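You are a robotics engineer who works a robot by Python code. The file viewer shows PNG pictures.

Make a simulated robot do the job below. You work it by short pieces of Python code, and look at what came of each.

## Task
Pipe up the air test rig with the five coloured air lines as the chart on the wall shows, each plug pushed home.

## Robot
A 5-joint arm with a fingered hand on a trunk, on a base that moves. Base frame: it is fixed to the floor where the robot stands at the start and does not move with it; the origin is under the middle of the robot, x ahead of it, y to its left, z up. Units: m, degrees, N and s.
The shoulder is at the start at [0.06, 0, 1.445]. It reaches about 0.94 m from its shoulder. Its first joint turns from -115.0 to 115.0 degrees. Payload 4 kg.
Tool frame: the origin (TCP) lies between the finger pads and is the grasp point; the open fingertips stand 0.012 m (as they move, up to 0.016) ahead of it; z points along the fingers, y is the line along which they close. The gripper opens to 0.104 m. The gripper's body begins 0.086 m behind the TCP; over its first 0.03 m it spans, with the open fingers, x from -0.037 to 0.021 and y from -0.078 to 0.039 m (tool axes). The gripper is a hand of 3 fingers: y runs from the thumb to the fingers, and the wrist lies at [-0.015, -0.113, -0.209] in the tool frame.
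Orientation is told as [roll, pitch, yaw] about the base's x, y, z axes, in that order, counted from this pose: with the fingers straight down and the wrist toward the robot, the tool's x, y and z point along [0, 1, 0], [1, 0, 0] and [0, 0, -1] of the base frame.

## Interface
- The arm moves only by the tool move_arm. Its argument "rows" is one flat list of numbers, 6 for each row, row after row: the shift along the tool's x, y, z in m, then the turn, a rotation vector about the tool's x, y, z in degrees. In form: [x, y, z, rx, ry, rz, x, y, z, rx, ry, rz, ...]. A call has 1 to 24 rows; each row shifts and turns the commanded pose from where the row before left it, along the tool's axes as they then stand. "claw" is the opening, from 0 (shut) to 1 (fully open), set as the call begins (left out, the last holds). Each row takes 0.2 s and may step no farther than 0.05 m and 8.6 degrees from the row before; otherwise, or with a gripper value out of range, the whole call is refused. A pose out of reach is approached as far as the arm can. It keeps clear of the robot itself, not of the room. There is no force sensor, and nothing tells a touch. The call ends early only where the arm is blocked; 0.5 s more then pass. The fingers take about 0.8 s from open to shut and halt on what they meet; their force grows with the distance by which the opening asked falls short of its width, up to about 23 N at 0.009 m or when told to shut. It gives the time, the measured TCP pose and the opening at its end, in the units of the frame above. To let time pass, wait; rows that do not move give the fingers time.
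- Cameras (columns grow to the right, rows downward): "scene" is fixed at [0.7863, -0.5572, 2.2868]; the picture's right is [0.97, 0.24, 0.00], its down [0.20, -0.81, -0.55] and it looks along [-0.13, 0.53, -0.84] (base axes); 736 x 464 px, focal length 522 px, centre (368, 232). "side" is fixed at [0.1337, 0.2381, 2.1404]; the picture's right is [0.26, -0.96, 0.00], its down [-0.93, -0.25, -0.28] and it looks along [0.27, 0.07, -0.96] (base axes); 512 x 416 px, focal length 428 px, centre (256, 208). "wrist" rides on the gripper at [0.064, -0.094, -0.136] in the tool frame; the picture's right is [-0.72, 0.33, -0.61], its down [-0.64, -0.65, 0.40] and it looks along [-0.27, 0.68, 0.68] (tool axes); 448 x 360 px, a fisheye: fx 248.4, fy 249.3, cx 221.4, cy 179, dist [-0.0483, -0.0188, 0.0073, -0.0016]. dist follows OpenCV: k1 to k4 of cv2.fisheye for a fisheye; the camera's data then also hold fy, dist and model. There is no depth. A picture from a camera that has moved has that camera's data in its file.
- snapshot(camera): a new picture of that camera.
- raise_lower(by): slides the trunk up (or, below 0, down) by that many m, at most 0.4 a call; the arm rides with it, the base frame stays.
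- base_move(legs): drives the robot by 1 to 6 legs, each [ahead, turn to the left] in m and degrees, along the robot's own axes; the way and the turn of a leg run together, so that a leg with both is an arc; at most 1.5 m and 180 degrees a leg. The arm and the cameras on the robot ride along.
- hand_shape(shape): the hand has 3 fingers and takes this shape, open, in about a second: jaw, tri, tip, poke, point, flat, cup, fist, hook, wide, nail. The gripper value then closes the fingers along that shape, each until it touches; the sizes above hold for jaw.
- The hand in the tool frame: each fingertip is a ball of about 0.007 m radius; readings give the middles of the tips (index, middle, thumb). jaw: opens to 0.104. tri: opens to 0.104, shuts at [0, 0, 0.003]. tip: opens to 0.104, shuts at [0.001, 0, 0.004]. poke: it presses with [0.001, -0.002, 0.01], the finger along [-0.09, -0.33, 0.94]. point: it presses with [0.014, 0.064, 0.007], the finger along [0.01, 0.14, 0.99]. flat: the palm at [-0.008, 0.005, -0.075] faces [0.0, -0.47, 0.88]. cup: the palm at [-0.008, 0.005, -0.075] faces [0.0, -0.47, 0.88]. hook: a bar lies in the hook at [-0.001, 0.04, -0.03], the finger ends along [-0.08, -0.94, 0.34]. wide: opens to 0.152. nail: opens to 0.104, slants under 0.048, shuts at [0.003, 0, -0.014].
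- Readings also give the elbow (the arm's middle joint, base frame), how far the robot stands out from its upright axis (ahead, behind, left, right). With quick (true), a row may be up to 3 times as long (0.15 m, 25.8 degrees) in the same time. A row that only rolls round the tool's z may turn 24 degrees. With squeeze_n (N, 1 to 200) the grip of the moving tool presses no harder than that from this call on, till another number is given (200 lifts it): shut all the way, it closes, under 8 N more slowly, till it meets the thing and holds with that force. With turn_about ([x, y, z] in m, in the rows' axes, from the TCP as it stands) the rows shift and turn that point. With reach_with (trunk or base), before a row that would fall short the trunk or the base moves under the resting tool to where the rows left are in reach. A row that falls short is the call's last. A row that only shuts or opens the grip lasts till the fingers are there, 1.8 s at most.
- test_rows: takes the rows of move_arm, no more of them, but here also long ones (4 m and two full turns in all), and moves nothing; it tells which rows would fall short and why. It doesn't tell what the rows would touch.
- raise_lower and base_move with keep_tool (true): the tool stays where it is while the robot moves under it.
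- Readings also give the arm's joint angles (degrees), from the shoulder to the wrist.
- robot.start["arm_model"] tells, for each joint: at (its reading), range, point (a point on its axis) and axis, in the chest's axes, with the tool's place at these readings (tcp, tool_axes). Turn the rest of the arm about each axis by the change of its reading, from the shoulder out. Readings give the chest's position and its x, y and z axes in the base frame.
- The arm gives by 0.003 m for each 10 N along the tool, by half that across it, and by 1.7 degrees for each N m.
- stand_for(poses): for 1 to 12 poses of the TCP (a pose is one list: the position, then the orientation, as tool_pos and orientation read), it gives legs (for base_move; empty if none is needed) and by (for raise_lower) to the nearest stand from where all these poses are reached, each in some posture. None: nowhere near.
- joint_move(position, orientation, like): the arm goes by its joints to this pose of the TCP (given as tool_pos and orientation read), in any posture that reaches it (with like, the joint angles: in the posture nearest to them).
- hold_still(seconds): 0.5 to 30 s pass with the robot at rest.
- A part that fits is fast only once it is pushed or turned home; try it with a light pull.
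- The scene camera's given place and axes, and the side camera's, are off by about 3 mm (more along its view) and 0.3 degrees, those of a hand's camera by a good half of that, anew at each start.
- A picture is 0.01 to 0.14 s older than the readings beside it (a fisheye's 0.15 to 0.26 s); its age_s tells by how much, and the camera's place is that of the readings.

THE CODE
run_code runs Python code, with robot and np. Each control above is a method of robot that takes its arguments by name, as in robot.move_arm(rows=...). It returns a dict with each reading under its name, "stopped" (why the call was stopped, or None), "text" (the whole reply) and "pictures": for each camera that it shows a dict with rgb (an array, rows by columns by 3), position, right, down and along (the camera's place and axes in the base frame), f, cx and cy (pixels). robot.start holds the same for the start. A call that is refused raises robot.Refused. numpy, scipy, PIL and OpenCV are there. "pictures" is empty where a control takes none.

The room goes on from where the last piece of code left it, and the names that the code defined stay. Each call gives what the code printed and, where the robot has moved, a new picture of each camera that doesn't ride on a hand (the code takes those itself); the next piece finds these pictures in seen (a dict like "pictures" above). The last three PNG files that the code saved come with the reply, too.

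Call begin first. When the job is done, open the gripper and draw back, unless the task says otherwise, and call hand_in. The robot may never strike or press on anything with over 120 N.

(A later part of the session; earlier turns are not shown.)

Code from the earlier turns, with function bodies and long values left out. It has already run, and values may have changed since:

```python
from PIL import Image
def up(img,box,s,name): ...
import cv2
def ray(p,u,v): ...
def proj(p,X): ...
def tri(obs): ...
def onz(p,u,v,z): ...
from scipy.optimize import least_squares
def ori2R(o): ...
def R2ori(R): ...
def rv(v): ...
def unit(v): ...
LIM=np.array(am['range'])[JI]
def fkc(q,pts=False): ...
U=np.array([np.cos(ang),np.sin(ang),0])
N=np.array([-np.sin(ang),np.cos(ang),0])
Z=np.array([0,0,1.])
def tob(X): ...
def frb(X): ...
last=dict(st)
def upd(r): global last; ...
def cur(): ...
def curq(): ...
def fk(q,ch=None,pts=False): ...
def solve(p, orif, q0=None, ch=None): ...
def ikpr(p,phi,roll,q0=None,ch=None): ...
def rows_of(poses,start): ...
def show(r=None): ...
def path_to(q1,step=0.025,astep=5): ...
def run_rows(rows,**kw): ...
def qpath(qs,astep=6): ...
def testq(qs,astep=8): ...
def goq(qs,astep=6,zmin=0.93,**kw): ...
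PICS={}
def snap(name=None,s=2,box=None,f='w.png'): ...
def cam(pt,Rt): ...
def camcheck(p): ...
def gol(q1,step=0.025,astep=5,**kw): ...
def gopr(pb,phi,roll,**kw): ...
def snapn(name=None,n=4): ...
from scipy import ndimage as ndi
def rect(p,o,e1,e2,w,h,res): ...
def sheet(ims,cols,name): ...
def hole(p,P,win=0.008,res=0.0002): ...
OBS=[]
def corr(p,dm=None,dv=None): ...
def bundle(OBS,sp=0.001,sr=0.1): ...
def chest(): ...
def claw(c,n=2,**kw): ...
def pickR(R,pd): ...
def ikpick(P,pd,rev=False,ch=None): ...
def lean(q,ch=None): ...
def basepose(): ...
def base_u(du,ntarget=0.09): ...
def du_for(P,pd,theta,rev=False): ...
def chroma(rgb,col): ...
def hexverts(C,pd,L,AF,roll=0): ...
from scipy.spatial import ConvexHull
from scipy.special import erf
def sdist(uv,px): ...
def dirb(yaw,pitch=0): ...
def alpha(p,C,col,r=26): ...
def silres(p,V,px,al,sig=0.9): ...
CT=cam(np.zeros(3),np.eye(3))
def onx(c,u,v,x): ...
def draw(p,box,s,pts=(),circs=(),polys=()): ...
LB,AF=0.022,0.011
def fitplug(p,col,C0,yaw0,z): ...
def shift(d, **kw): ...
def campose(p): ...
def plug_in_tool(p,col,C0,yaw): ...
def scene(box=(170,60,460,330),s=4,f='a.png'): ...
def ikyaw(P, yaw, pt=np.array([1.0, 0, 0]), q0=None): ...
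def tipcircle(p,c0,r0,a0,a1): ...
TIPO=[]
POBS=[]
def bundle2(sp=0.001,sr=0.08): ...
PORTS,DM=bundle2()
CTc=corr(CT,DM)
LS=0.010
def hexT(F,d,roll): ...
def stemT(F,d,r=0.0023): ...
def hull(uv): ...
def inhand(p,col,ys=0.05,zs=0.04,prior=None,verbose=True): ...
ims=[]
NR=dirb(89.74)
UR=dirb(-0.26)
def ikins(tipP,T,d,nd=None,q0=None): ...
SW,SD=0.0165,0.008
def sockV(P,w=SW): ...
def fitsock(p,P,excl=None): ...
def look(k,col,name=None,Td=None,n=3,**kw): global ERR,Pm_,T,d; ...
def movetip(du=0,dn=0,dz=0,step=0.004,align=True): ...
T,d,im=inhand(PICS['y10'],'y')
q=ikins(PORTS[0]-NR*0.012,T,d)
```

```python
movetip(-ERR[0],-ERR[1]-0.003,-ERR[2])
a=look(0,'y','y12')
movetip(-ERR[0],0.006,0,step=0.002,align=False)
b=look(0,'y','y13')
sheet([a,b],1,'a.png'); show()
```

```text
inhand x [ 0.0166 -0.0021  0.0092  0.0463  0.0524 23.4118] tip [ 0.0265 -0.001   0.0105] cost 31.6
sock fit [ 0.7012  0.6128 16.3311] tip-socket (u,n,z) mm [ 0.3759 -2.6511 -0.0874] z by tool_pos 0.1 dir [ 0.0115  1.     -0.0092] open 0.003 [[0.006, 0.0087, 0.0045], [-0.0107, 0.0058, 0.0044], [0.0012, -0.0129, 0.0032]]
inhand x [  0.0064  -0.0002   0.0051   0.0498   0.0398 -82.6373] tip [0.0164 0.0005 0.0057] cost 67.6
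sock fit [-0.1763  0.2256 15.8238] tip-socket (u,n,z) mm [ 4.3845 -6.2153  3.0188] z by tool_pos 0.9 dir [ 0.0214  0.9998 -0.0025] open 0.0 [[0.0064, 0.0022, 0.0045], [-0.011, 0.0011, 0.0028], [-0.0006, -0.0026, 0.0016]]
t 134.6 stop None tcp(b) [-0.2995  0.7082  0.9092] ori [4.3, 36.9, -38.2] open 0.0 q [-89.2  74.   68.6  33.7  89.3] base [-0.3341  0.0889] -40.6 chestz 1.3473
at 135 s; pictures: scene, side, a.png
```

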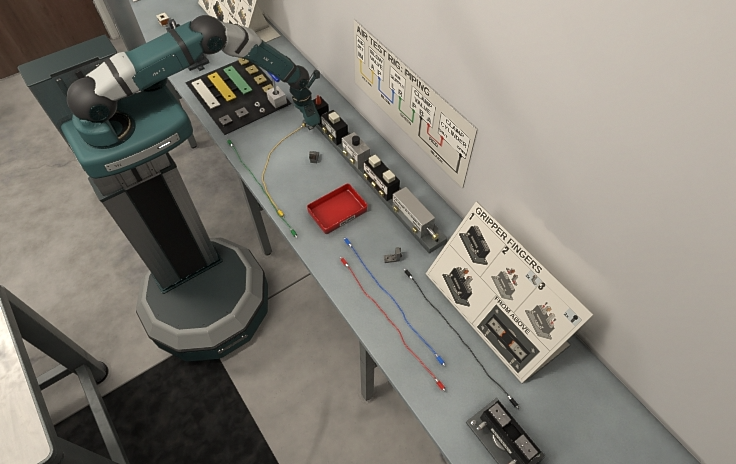

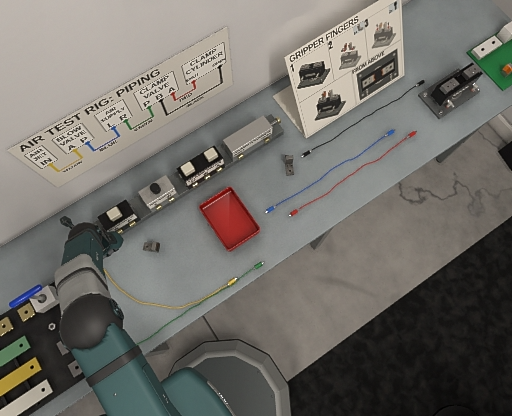

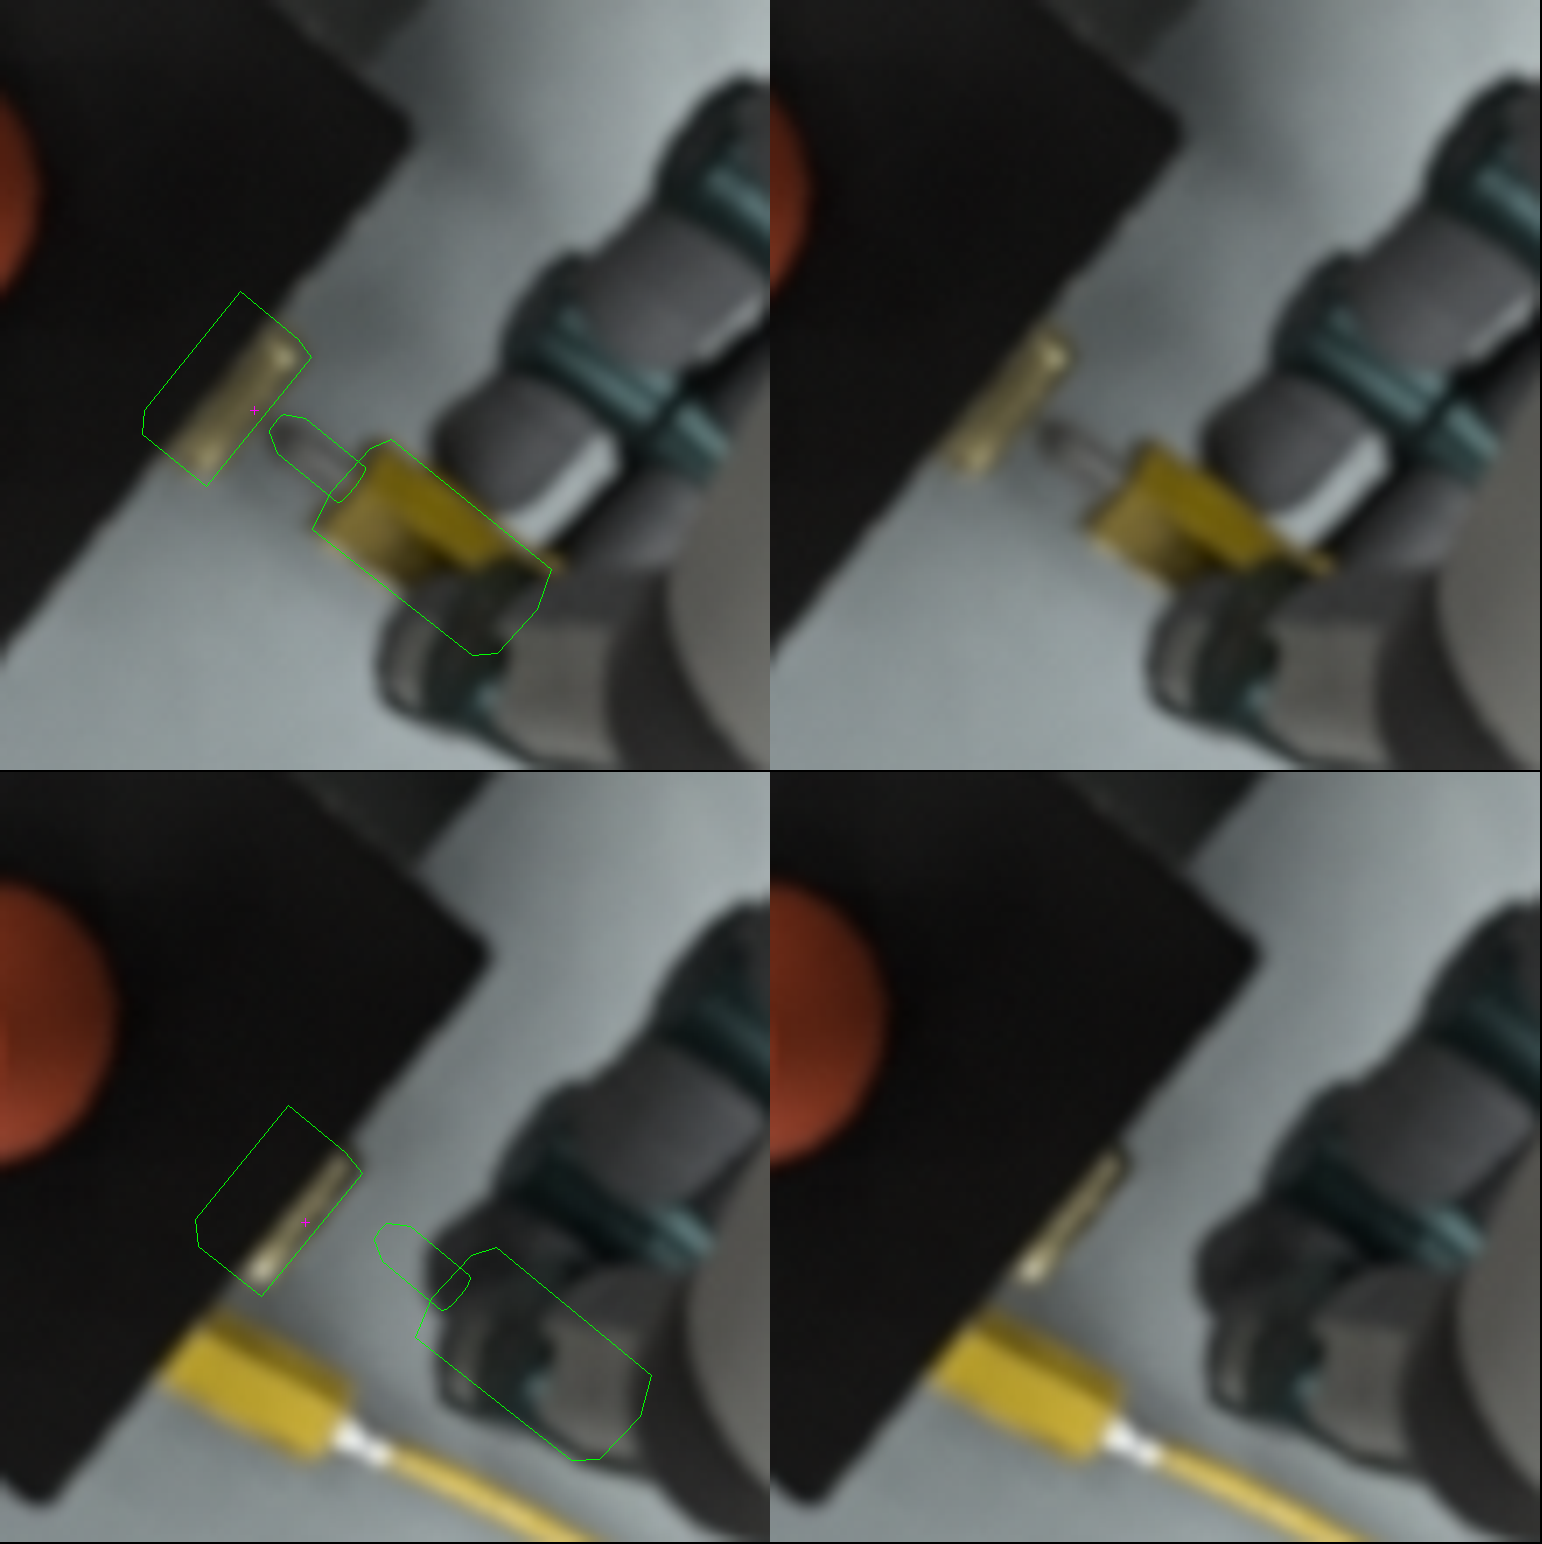

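```python
def rel(dv,step=0.01,**kw):
    # shift the TCP, keeping wrist pitch and heading
    q0=curq(); t,R=fk(q0); ph=q0[1:4].sum(); e=unit(np.cross(R[:,0],Z))
    q,er=solve(t+dv,lambda R,q:[(q[1]+q[2]+q[3]-ph)*.1,R[:,0]@e*10],q0); assert er<0.02
    poses,qs=path_to(q,step,3); return run_rows(rows_of(poses,(t,R)),**kw)
rel(-0.07*N+0.02*Z); show()
p=snapn('y14'); up(p['rgb'],(0,0,448,360),3,'w.png'); a=scene()
```

```text
t 136.6 stop None tcp(b) [-0.3001  0.6366  0.9294] ori [4.5, 36.8, -38.2] open 0.0 q [-89.   63.1  90.4  22.6  89.1] base [-0.3341  0.0889] -40.6 chestz 1.3473
at 137 s; pictures: scene, side, w.png, a.png
```

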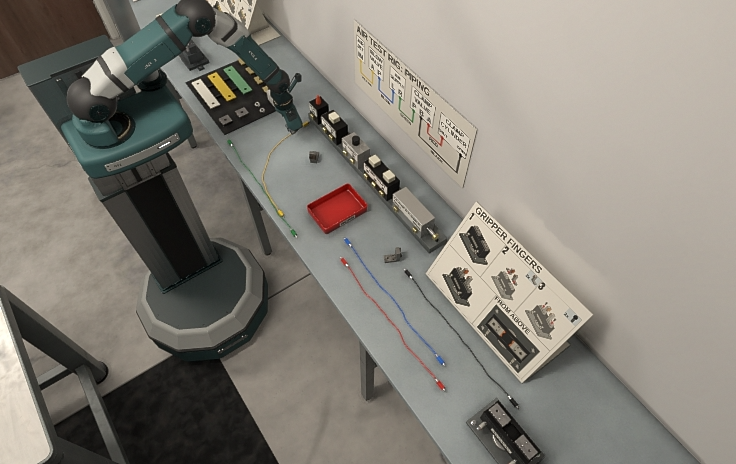

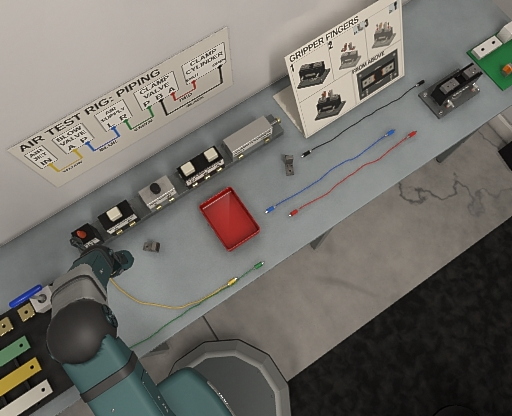

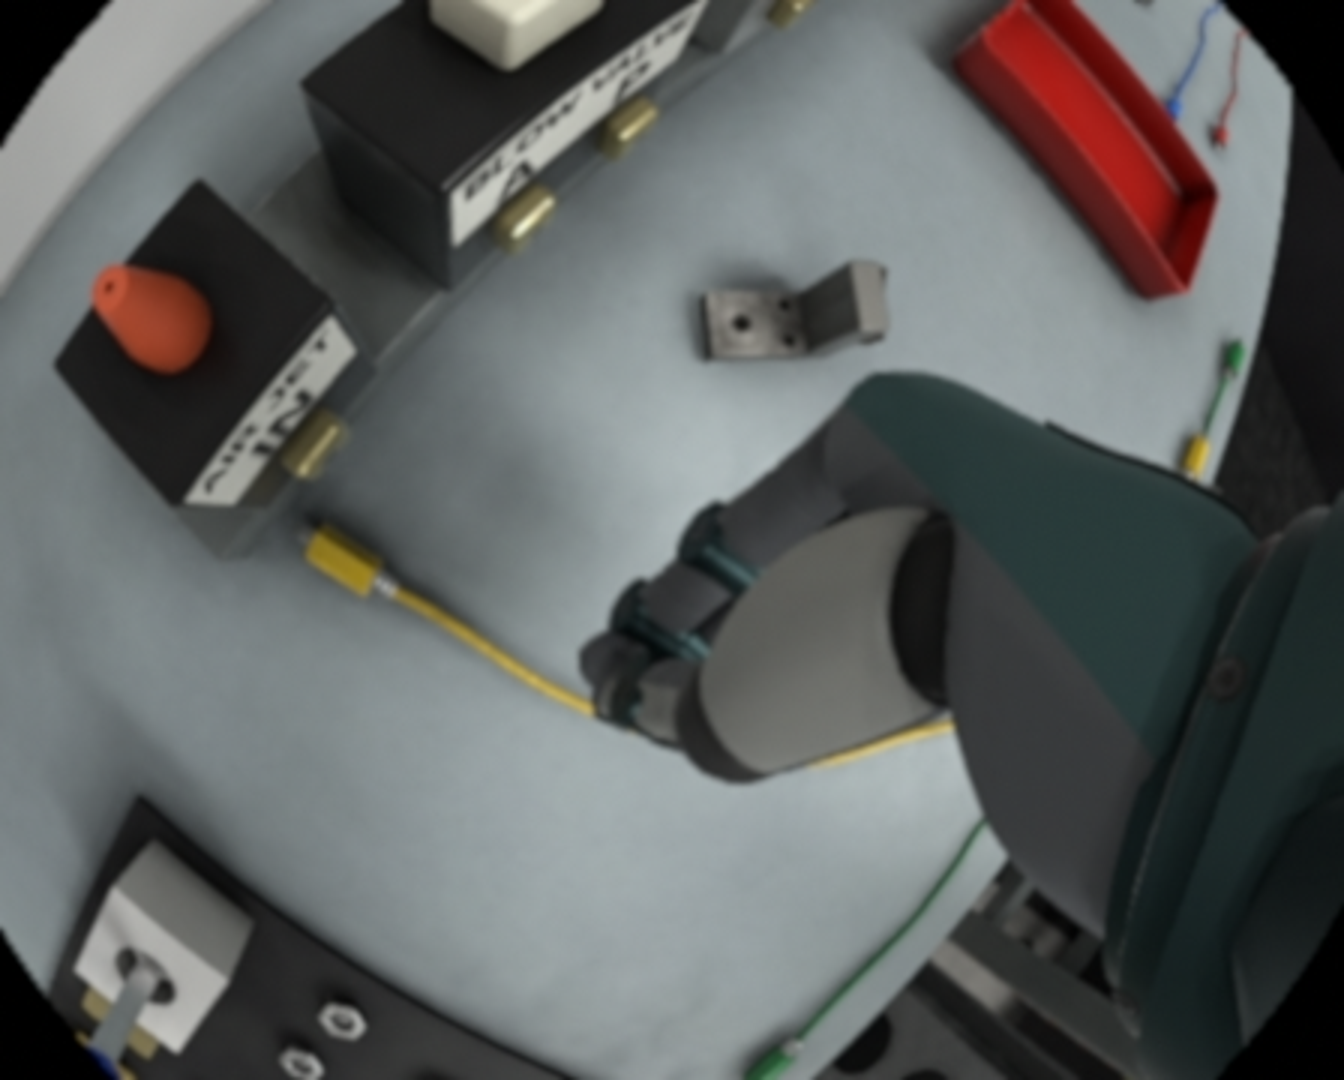

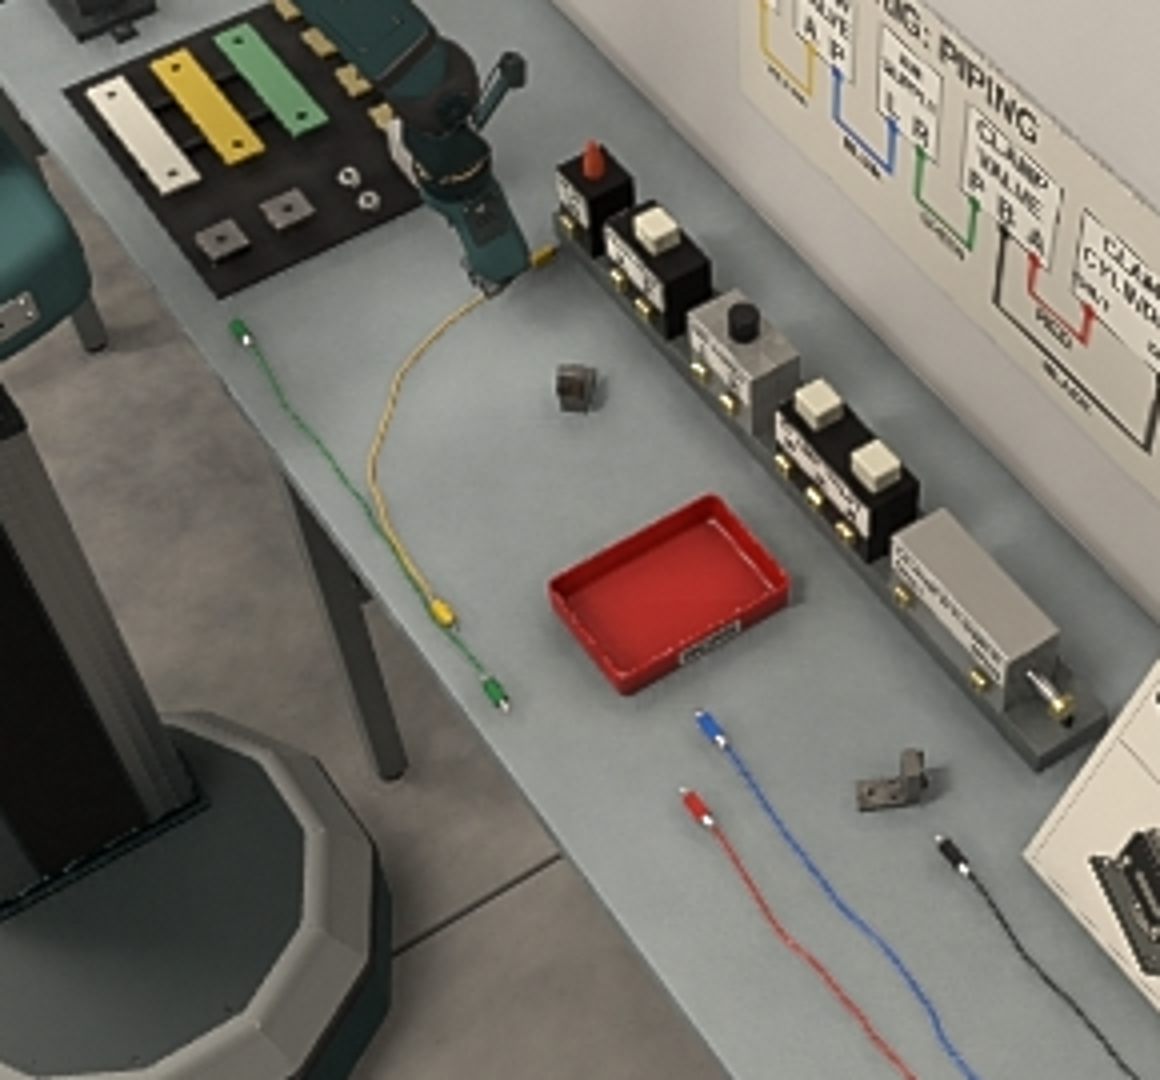

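```python
gopr([-0.33,0.58,0.97],165,45)
gopr([-0.33,0.50,0.96],143,0)
upd(robot.hand_shape(shape='nail'))
base_u(du_for(frb([-0.405,0.434,0.88]),-U,0))
claw(0.25)
q,e=ikpick(frb([-0.405,0.436,0.885]),-U); print(q,e,lean(q)); gol(q)
upd(robot.hold_still(seconds=0.5))
p=snapn('g1'); up(p['rgb'],(0,0,448,360),3,'w.png'); print(last['fingertips'])
```

```text
t 139.2 stop None tcp(b) [-0.3295  0.5801  0.9689] ori [11.4, 26.2, 12.8] open 0.0 q [-92.3  51.8 109.4   3.9  44.8] base [-0.3341  0.0889] -40.6 chestz 1.3473
t 141.9 stop None tcp(b) [-0.3289  0.4998  0.9631] ori [-0.1, 0.4, 55.0] open 0.0 q [-95.5  51.2 133.5 -41.7  -0.2] base [-0.3341  0.0889] -40.6 chestz 1.3473
t 144.7 stop None tcp(b) [-0.4463  0.4993  0.9627] ori [-0.1, 0.4, 55.0] open 0.0915 q [-95.6  51.4 132.6 -40.6  -0.1] base [-0.4539  0.0865] -41.2 chestz 1.347
[-89.7536  68.4665 133.2209 -58.6848  -1.0362] 4.6341256975614454e-12 -0.6240994883564969
t 148.8 stop None tcp(b) [-0.406   0.4367  0.8865] ori [-0.5, 0.1, 49.9] open 0.0264 q [-90.   68.3 133.4 -58.6  -0.9] base [-0.4539  0.0865] -41.2 chestz 1.3472
[[0.0023, 0.02, -0.0143], [-0.0092, -0.0039, -0.0473], [0.0018, -0.0212, -0.0138]]
at 149 s; pictures: scene, side, w.png
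```

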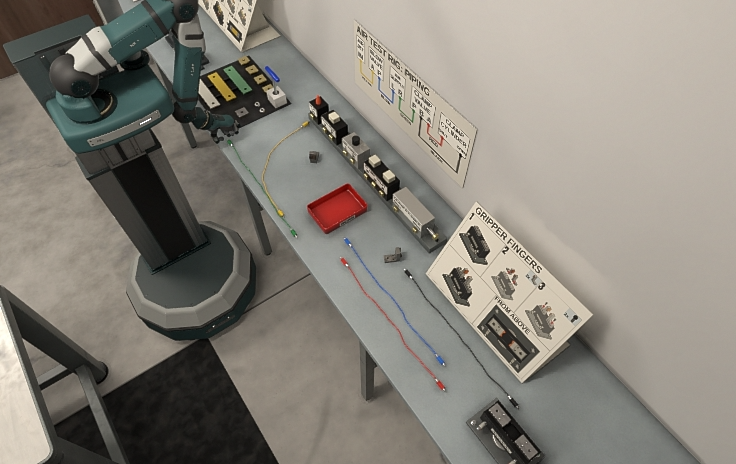

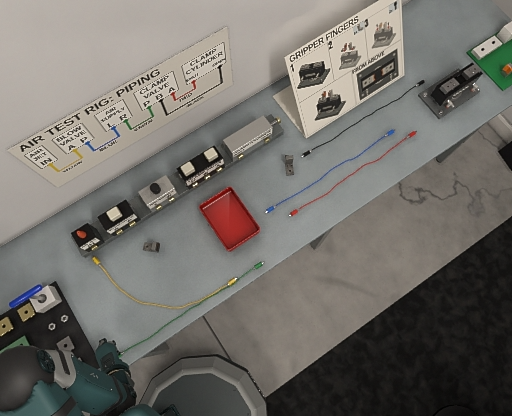

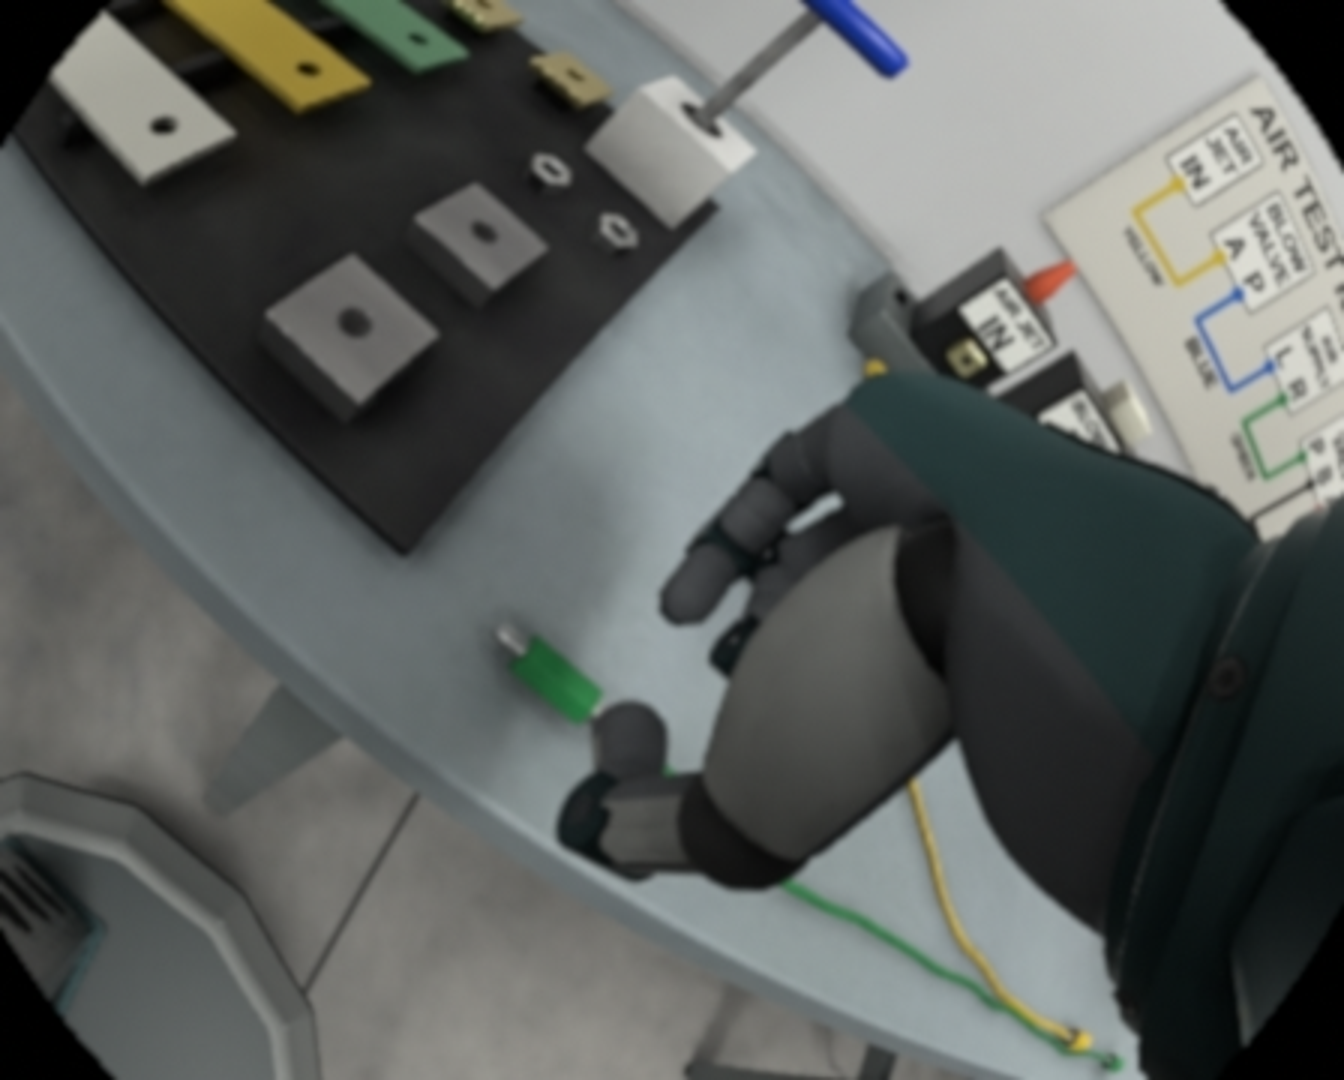

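```python
LB=0.023; ZP=0.8565
C,yaw,cost=fitplug(corr(PICS['g1'],DM),'g',frb([-0.408,0.434,ZP]),180,ZP); print(tob(C),yaw,cost)
pd=dirb(yaw); P=C-0.005*pd; P[2]=0.851
q,e=ikpick(P,pd); print(q,lean(q)); gol(q,step=0.008)
def touchdown(zmin,step=0.001,extra=0.0):
    upd(robot.hold_still(seconds=0.5)); f0=np.array(last['fingertips']); 
    while cur()[0][2]>zmin:
        shift(-step*Z); f1=np.array(last['fingertips']); ch=np.abs(f1-f0).max(1)>0
        print(round(cur()[0][2],4),ch,end='; ')
        if ch.any(): break
    if extra: shift(-extra*Z)
    print(last['fingertips'])
touchdown(0.839)
p=snapn('g2'); a=draw(p,(170,165,290,285),5)
sheet([a],1,'a.png'); show()
```

```text
[-0.4128  0.4396  0.8565] 177.80959740217185 5.070641638158066
[-89.9685  74.8639 127.8898 -59.7628   1.9755] 1.1886716103924753
t 150.7 stop None tcp(b) [-0.4073  0.4388  0.8485] ori [1.1, -0.1, 47.7] open 0.0264 q [-89.9  74.9 127.8 -59.9   1.7] base [-0.4539  0.0865] -41.2 chestz 1.3472
0.8478 [False False False]; 0.8469 [False False False]; 0.847 [False False False]; 0.8455 [False False False]; 0.8434 [False False False]; 0.8421 [False False  True]; [[0.0023, 0.02, -0.0143], [-0.0092, -0.0039, -0.0473], [0.0018, -0.0209, -0.0146]]
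t 153.9 stop None tcp(b) [-0.4071  0.4399  0.8421] ori [1.0, -0.2, 47.7] open 0.0264 q [-89.9  75.9 126.8 -59.9   1.8] base [-0.4539  0.0865] -41.2 chestz 1.3472
at 154 s; pictures: scene, side, a.png
```

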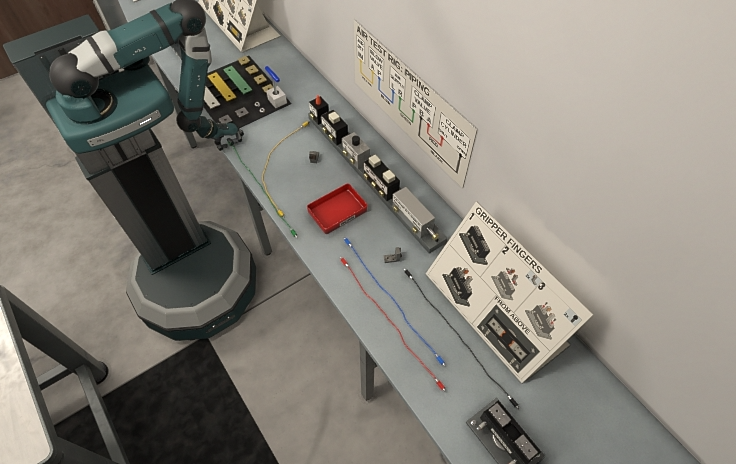

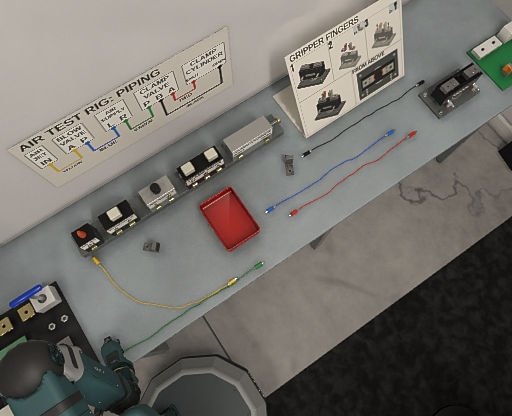

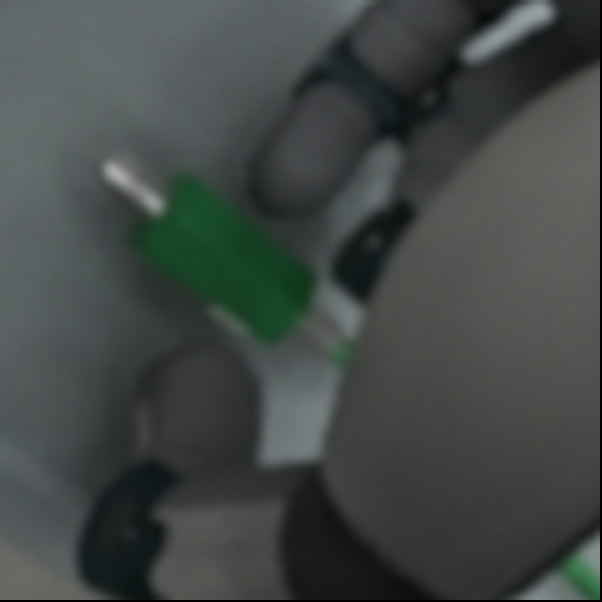

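```python
shift(-0.0007*Z)
ims=[]
def st_(name):
    upd(robot.hold_still(seconds=0.7)); p=snapn(name,3); print(name,last['opening'],last['fingertips'],round(cur()[0][2],4)); ims.append(draw(p,(180,175,270,265),6)); return p
claw(0.0,n=1,squeeze_n=5); st_('g3')
shift(0.016*Z,step=0.008); st_('g4')
claw(0.0,n=1,squeeze_n=10); st_('g5')
claw(0.0,n=1,squeeze_n=16); st_('g6')
claw(0.0,n=1,squeeze_n=200); st_('g7')
upd(robot.hold_still(seconds=5)); st_('g8')
sheet(ims,3,'a.png')
```

```text
g3 0.0096 [[0.0044, 0.01, -0.0142], [-0.0086, -0.0041, -0.0509], [0.0031, -0.0142, -0.0151]] 0.8432
g4 0.0081 [[0.0029, 0.0102, -0.0128], [-0.0091, -0.0035, -0.0562], [0.0031, -0.0142, -0.0151]] 0.8591
g5 0.0063 [[0.0045, 0.009, -0.0127], [-0.0086, -0.0022, -0.0576], [0.0023, -0.0137, -0.0143]] 0.8591
g6 0.0058 [[0.0032, 0.0094, -0.0132], [-0.0091, -0.0017, -0.0579], [0.0032, -0.0132, -0.0153]] 0.8591
g7 0.0058 [[0.0042, 0.0085, -0.0128], [-0.0091, -0.0017, -0.0579], [0.0017, -0.0128, -0.0148]] 0.8591
g8 0.0058 [[0.0043, 0.0094, -0.0141], [-0.0091, -0.0017, -0.0579], [0.0032, -0.0132, -0.0154]] 0.8591
at 167 s; pictures: scene, side, a.png
```

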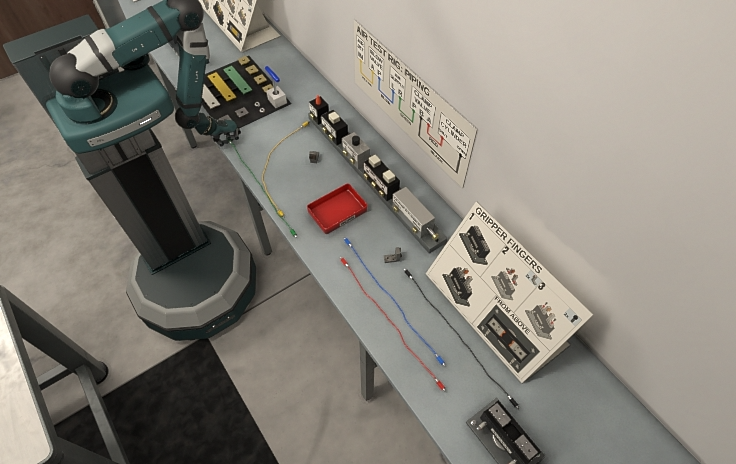

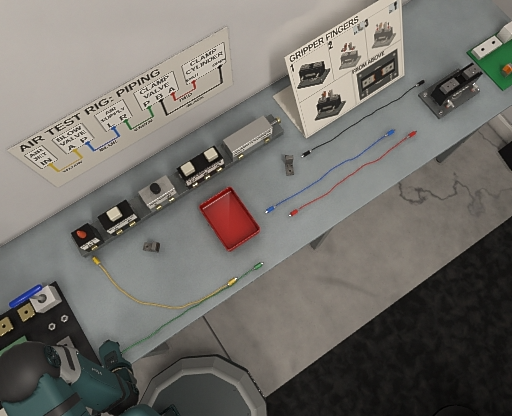

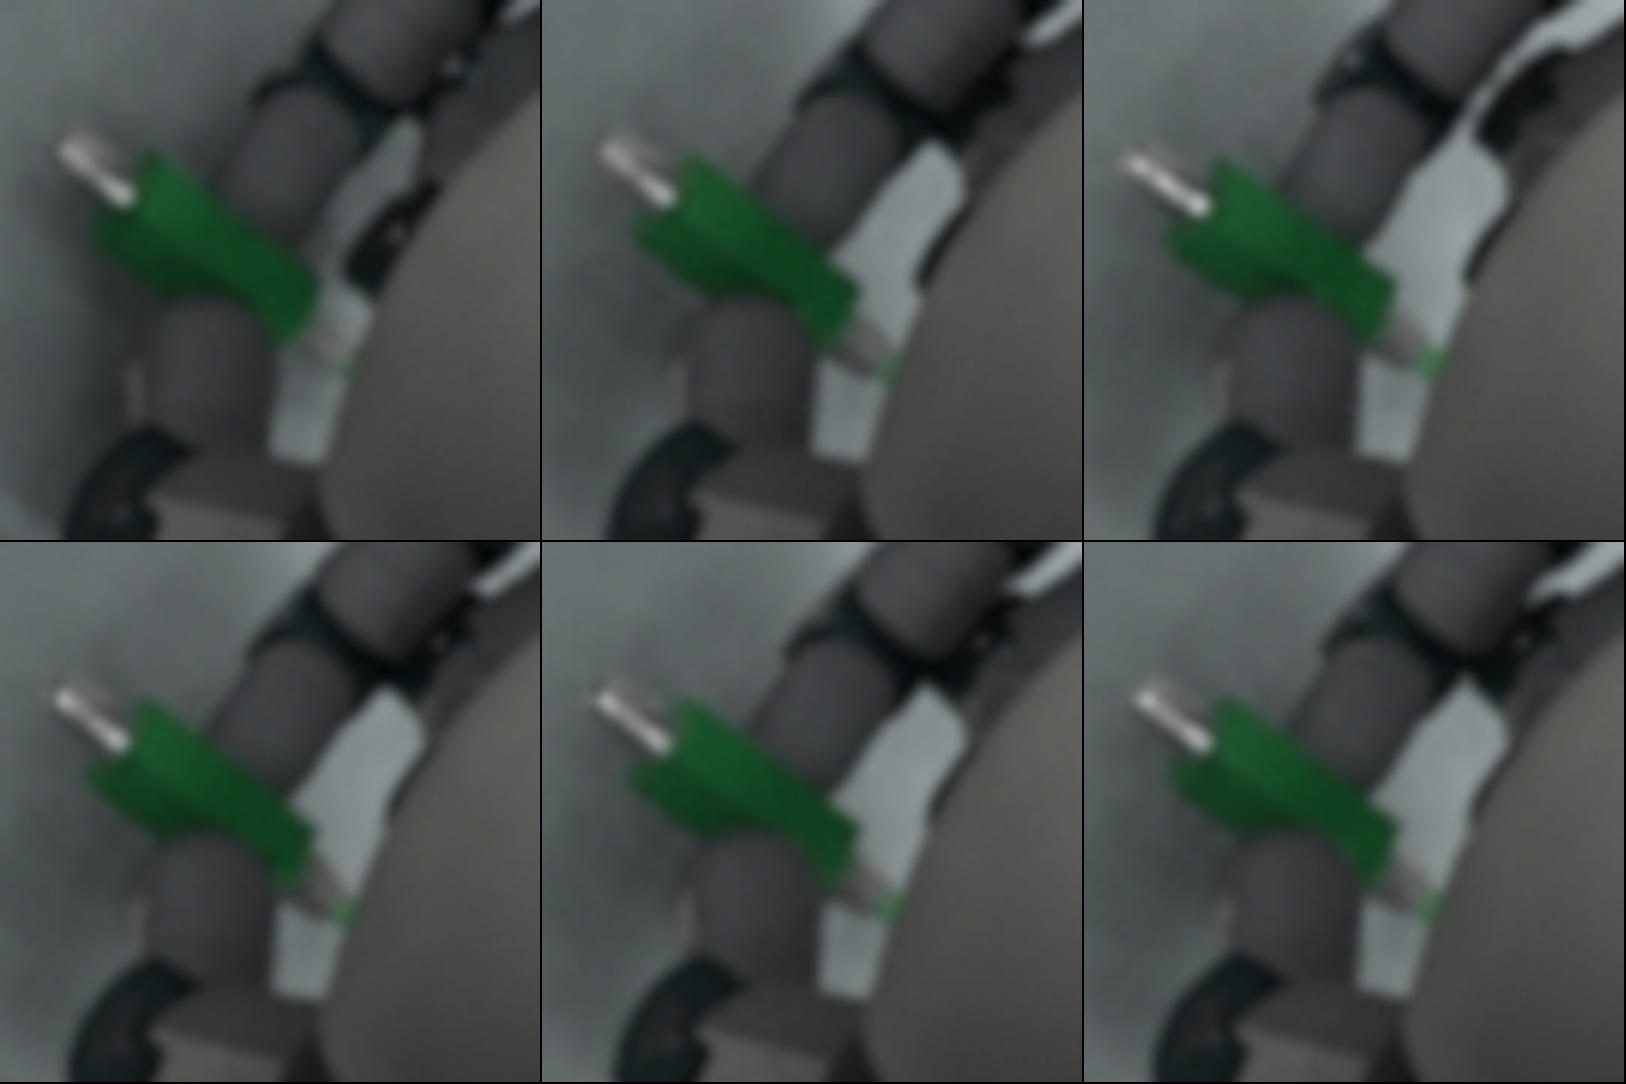

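```python
claw(0.0,n=1,squeeze_n=8)
shift((0.8435-cur()[0][2])*Z,step=0.005)
claw(0.25,n=3); shift(0.08*Z,step=0.015)
def fixedviews():
    return robot.snapshot(camera='scene')['pictures']['scene'],robot.snapshot(camera='side')['pictures']['side']
Sx,Dx=fixedviews(); print(tob(onz(Dx,96,261,ZP)),tob(onz(Sx,305,124,ZP)),tob(onz(Dx,232,281,ZP)),tob(onz(Sx,280,213,ZP)))
C,yaw,cost=fitplug(corr(PICS['y14'],DM),'y',frb([-0.32,0.705,ZP]),100,ZP); print(tob(C),yaw,cost)
def topview(p,u0,u1,n0,n1,z=ZP,res=0.0005,grid=0.05):
    im,A,Bb=rect(p,frb([(u0+u1)/2,(n0+n1)/2,z]),U,N,u1-u0,n1-n0,res); im=im.astype(np.uint8).copy()
    for u in np.arange(np.ceil(u0/grid)*grid,u1,grid):
        for n in np.arange(np.ceil(n0/grid)*grid,n1,grid):
            cv2.drawMarker(im,(int(round((u-u0)/res)),int(round((n1-n)/res))),(255,0,255),cv2.MARKER_CROSS,5,1)
        cv2.putText(im,'%.2f'%u,(int((u-u0)/res)-15,12),0,0.4,(255,0,255),1)
    for n in np.arange(np.ceil(n0/grid)*grid,n1,grid): cv2.putText(im,'%.2f'%n,(2,int((n1-n)/res)+4),0,0.4,(255,0,255),1)
    return im
Image.fromarray(topview(corr(PICS['y14'],DM),-0.56,-0.1,0.5,0.8)).save('a.png')
Image.fromarray(topview(Dx,-0.6,0.5,0.35,0.85,res=0.0008)).save('b.png')
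```

```text
[-0.3344  0.7105  0.8565] [-0.3377  0.7247  0.8565] [-0.0286  0.4298  0.8565] [-0.0354  0.4375  0.8565]
[-0.3326  0.7158  0.8565] 99.39023059030173 22.358897465037636
at 173 s; pictures: scene, side, a.png, b.png
```

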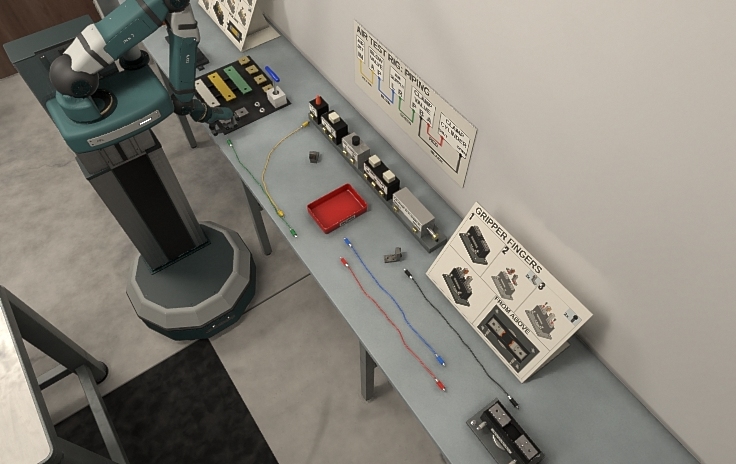

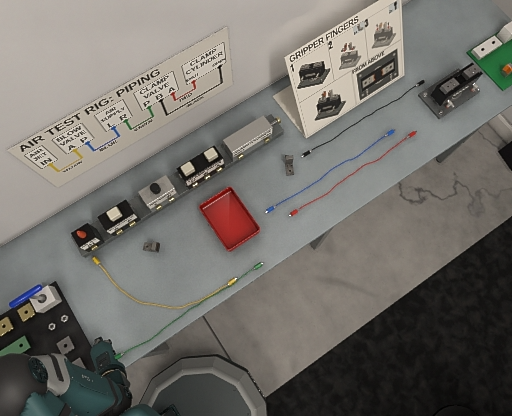

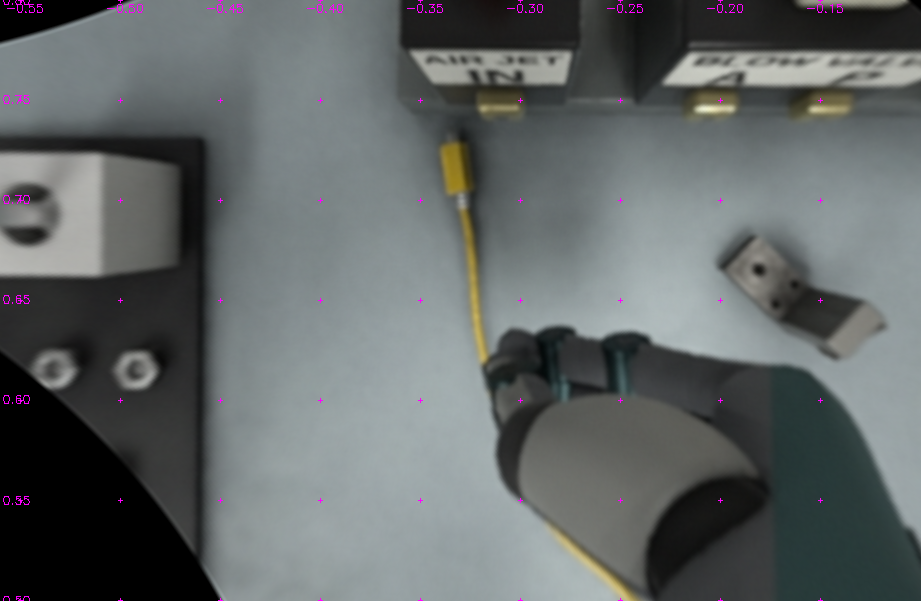

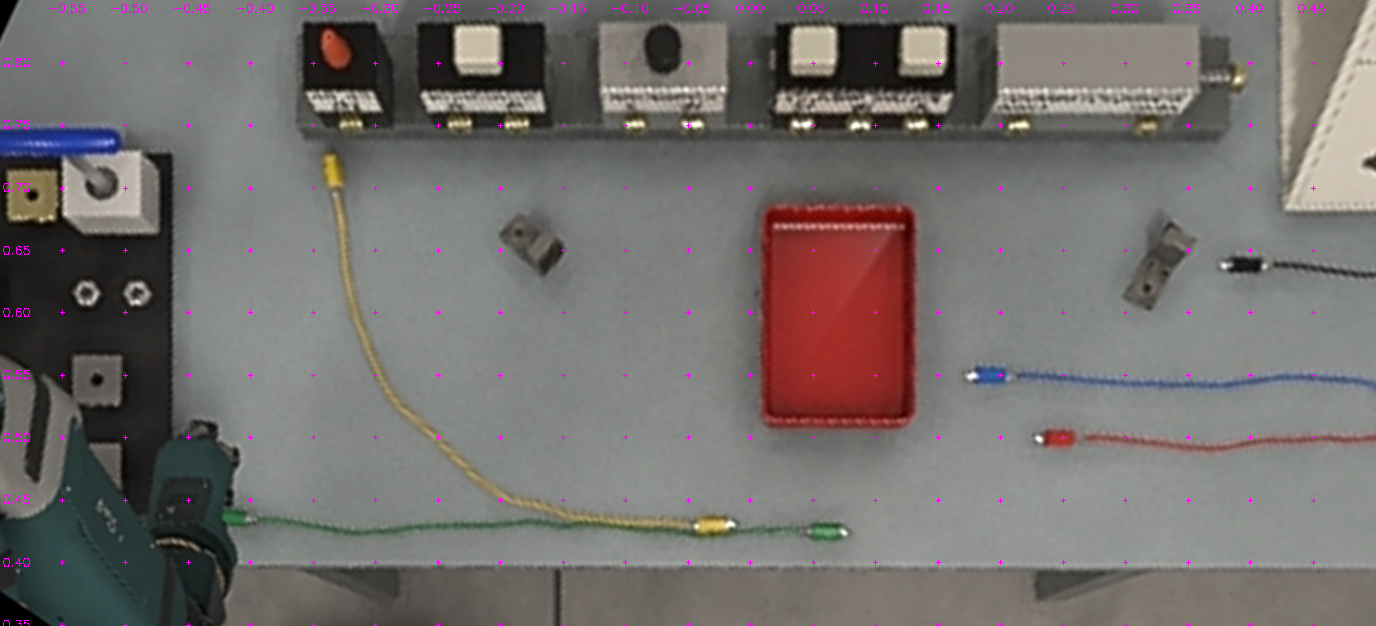

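```python
upd(robot.hand_shape(shape='point')); print(last['fingertips'])
def ikpt(P,off,phi,roll):
    ch=chest()
    def f(q):
        p,R=fk(q,ch); return np.r_[(p+R@off-P)*100,(q[1:4].sum()-phi)*.1,(q[4]-roll)*.1]
    s=least_squares(f,curq(),bounds=(LIM[:,0],LIM[:,1])); assert np.abs(s.fun).max()<0.02; return s.x
off=np.array(last['fingertips'][0])
gol(ikpt(frb([-0.311,0.705,0.94]),off,143,0))
gol(ikpt(frb([-0.311,0.709,0.875]),off,143,0))
upd(robot.hold_still(seconds=0.5)); p=snapn('p1'); up(p['rgb'],(0,0,448,360),3,'w.png'); print(tob(cur()[0]+cur()[1]@off))
```

```text
[[0.014, 0.0637, -0.0014], [-0.0094, -0.0077, -0.0551], [0.019, 0.0333, -0.0281]]
t 176.4 stop None tcp(b) [-0.31    0.6389  0.9362] ori [0.1, 0.3, 39.3] open 0.0 q [-80.2  60.9 104.  -21.6   0.1] base [-0.4539  0.0865] -41.2 chestz 1.3472
t 177.4 stop None tcp(b) [-0.3092  0.6452  0.8748] ori [0.0, -0.1, 39.4] open 0.0 q [-80.1  71.2  96.1 -24.4  -0.1] base [-0.4539  0.0865] -41.2 chestz 1.3472
[-0.3116  0.7098  0.8767]
at 178 s; pictures: scene, side, w.png
```

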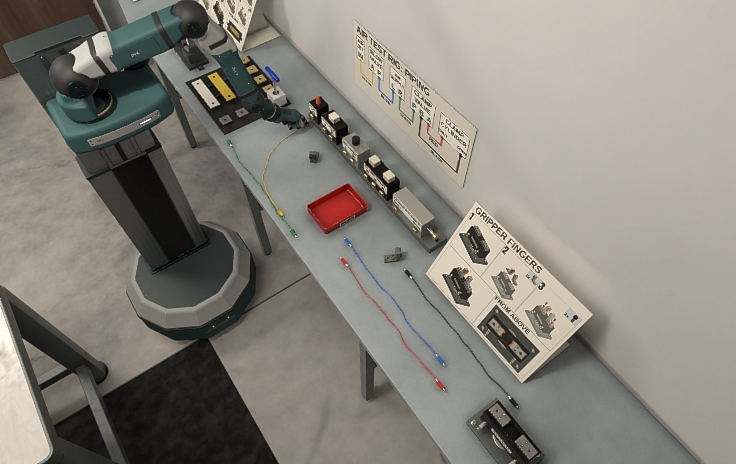

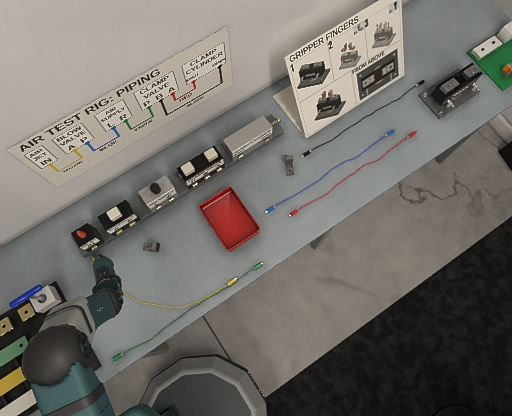

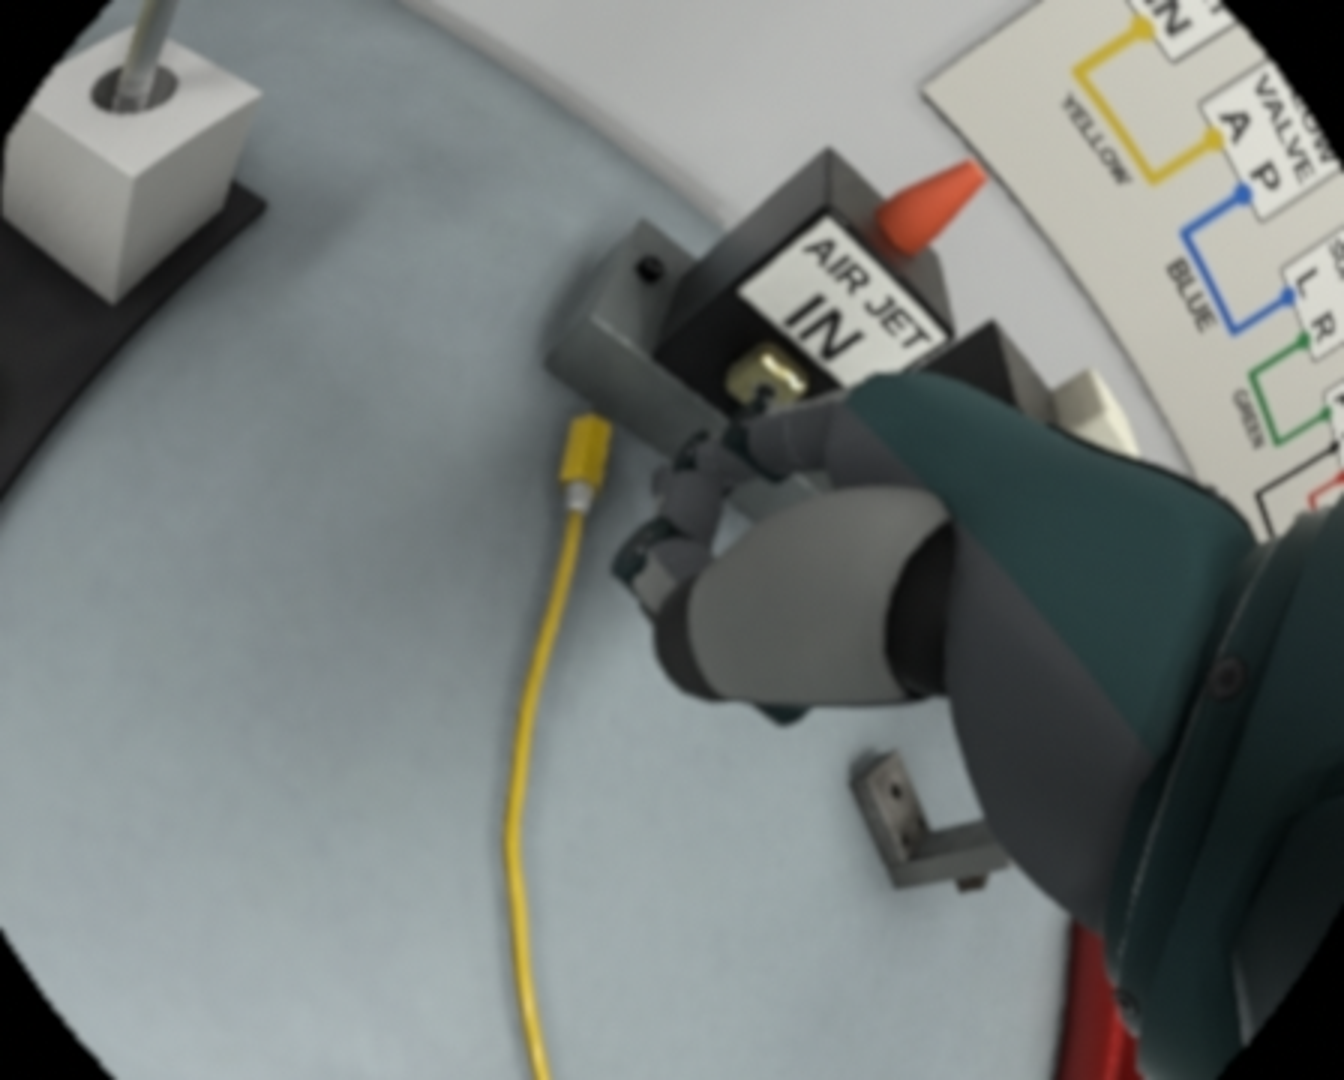

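```python
gol(ikpt(frb([-0.315,0.712,0.8585]),off,143,0),step=0.008)
ims=[]
for w in ([-0.345,0.709],[-0.372,0.700]):
    gol(ikpt(frb(w+[0.8585]),off,143,0),step=0.006); upd(robot.hold_still(seconds=0.5)); p=snapn('p2',2)
    ims.append(topview(corr(p,DM),-0.52,-0.25,0.5,0.78))
sheet(ims,2,'a.png')
```

```text
t 178.9 stop None tcp(b) [-0.3124  0.6481  0.8561] ori [0.2, -0.1, 39.5] open 0.0 q [-80.4  74.2  93.3 -24.7   0.3] base [-0.4539  0.0865] -41.2 chestz 1.3472
t 180.3 stop None tcp(b) [-0.3393  0.6432  0.8573] ori [0.0, -0.3, 42.4] open 0.0958 q [-83.2  73.6  95.2 -26.1   0. ] base [-0.4539  0.0865] -41.2 chestz 1.3472
t 182.3 stop None tcp(b) [-0.3627  0.6354  0.857 ] ori [0.0, 0.4, 44.7] open 0.0001 q [-85.6  73.2  96.9 -26.7  -0.1] base [-0.4539  0.0865] -41.2 chestz 1.3472
at 183 s; pictures: scene, side, a.png
```

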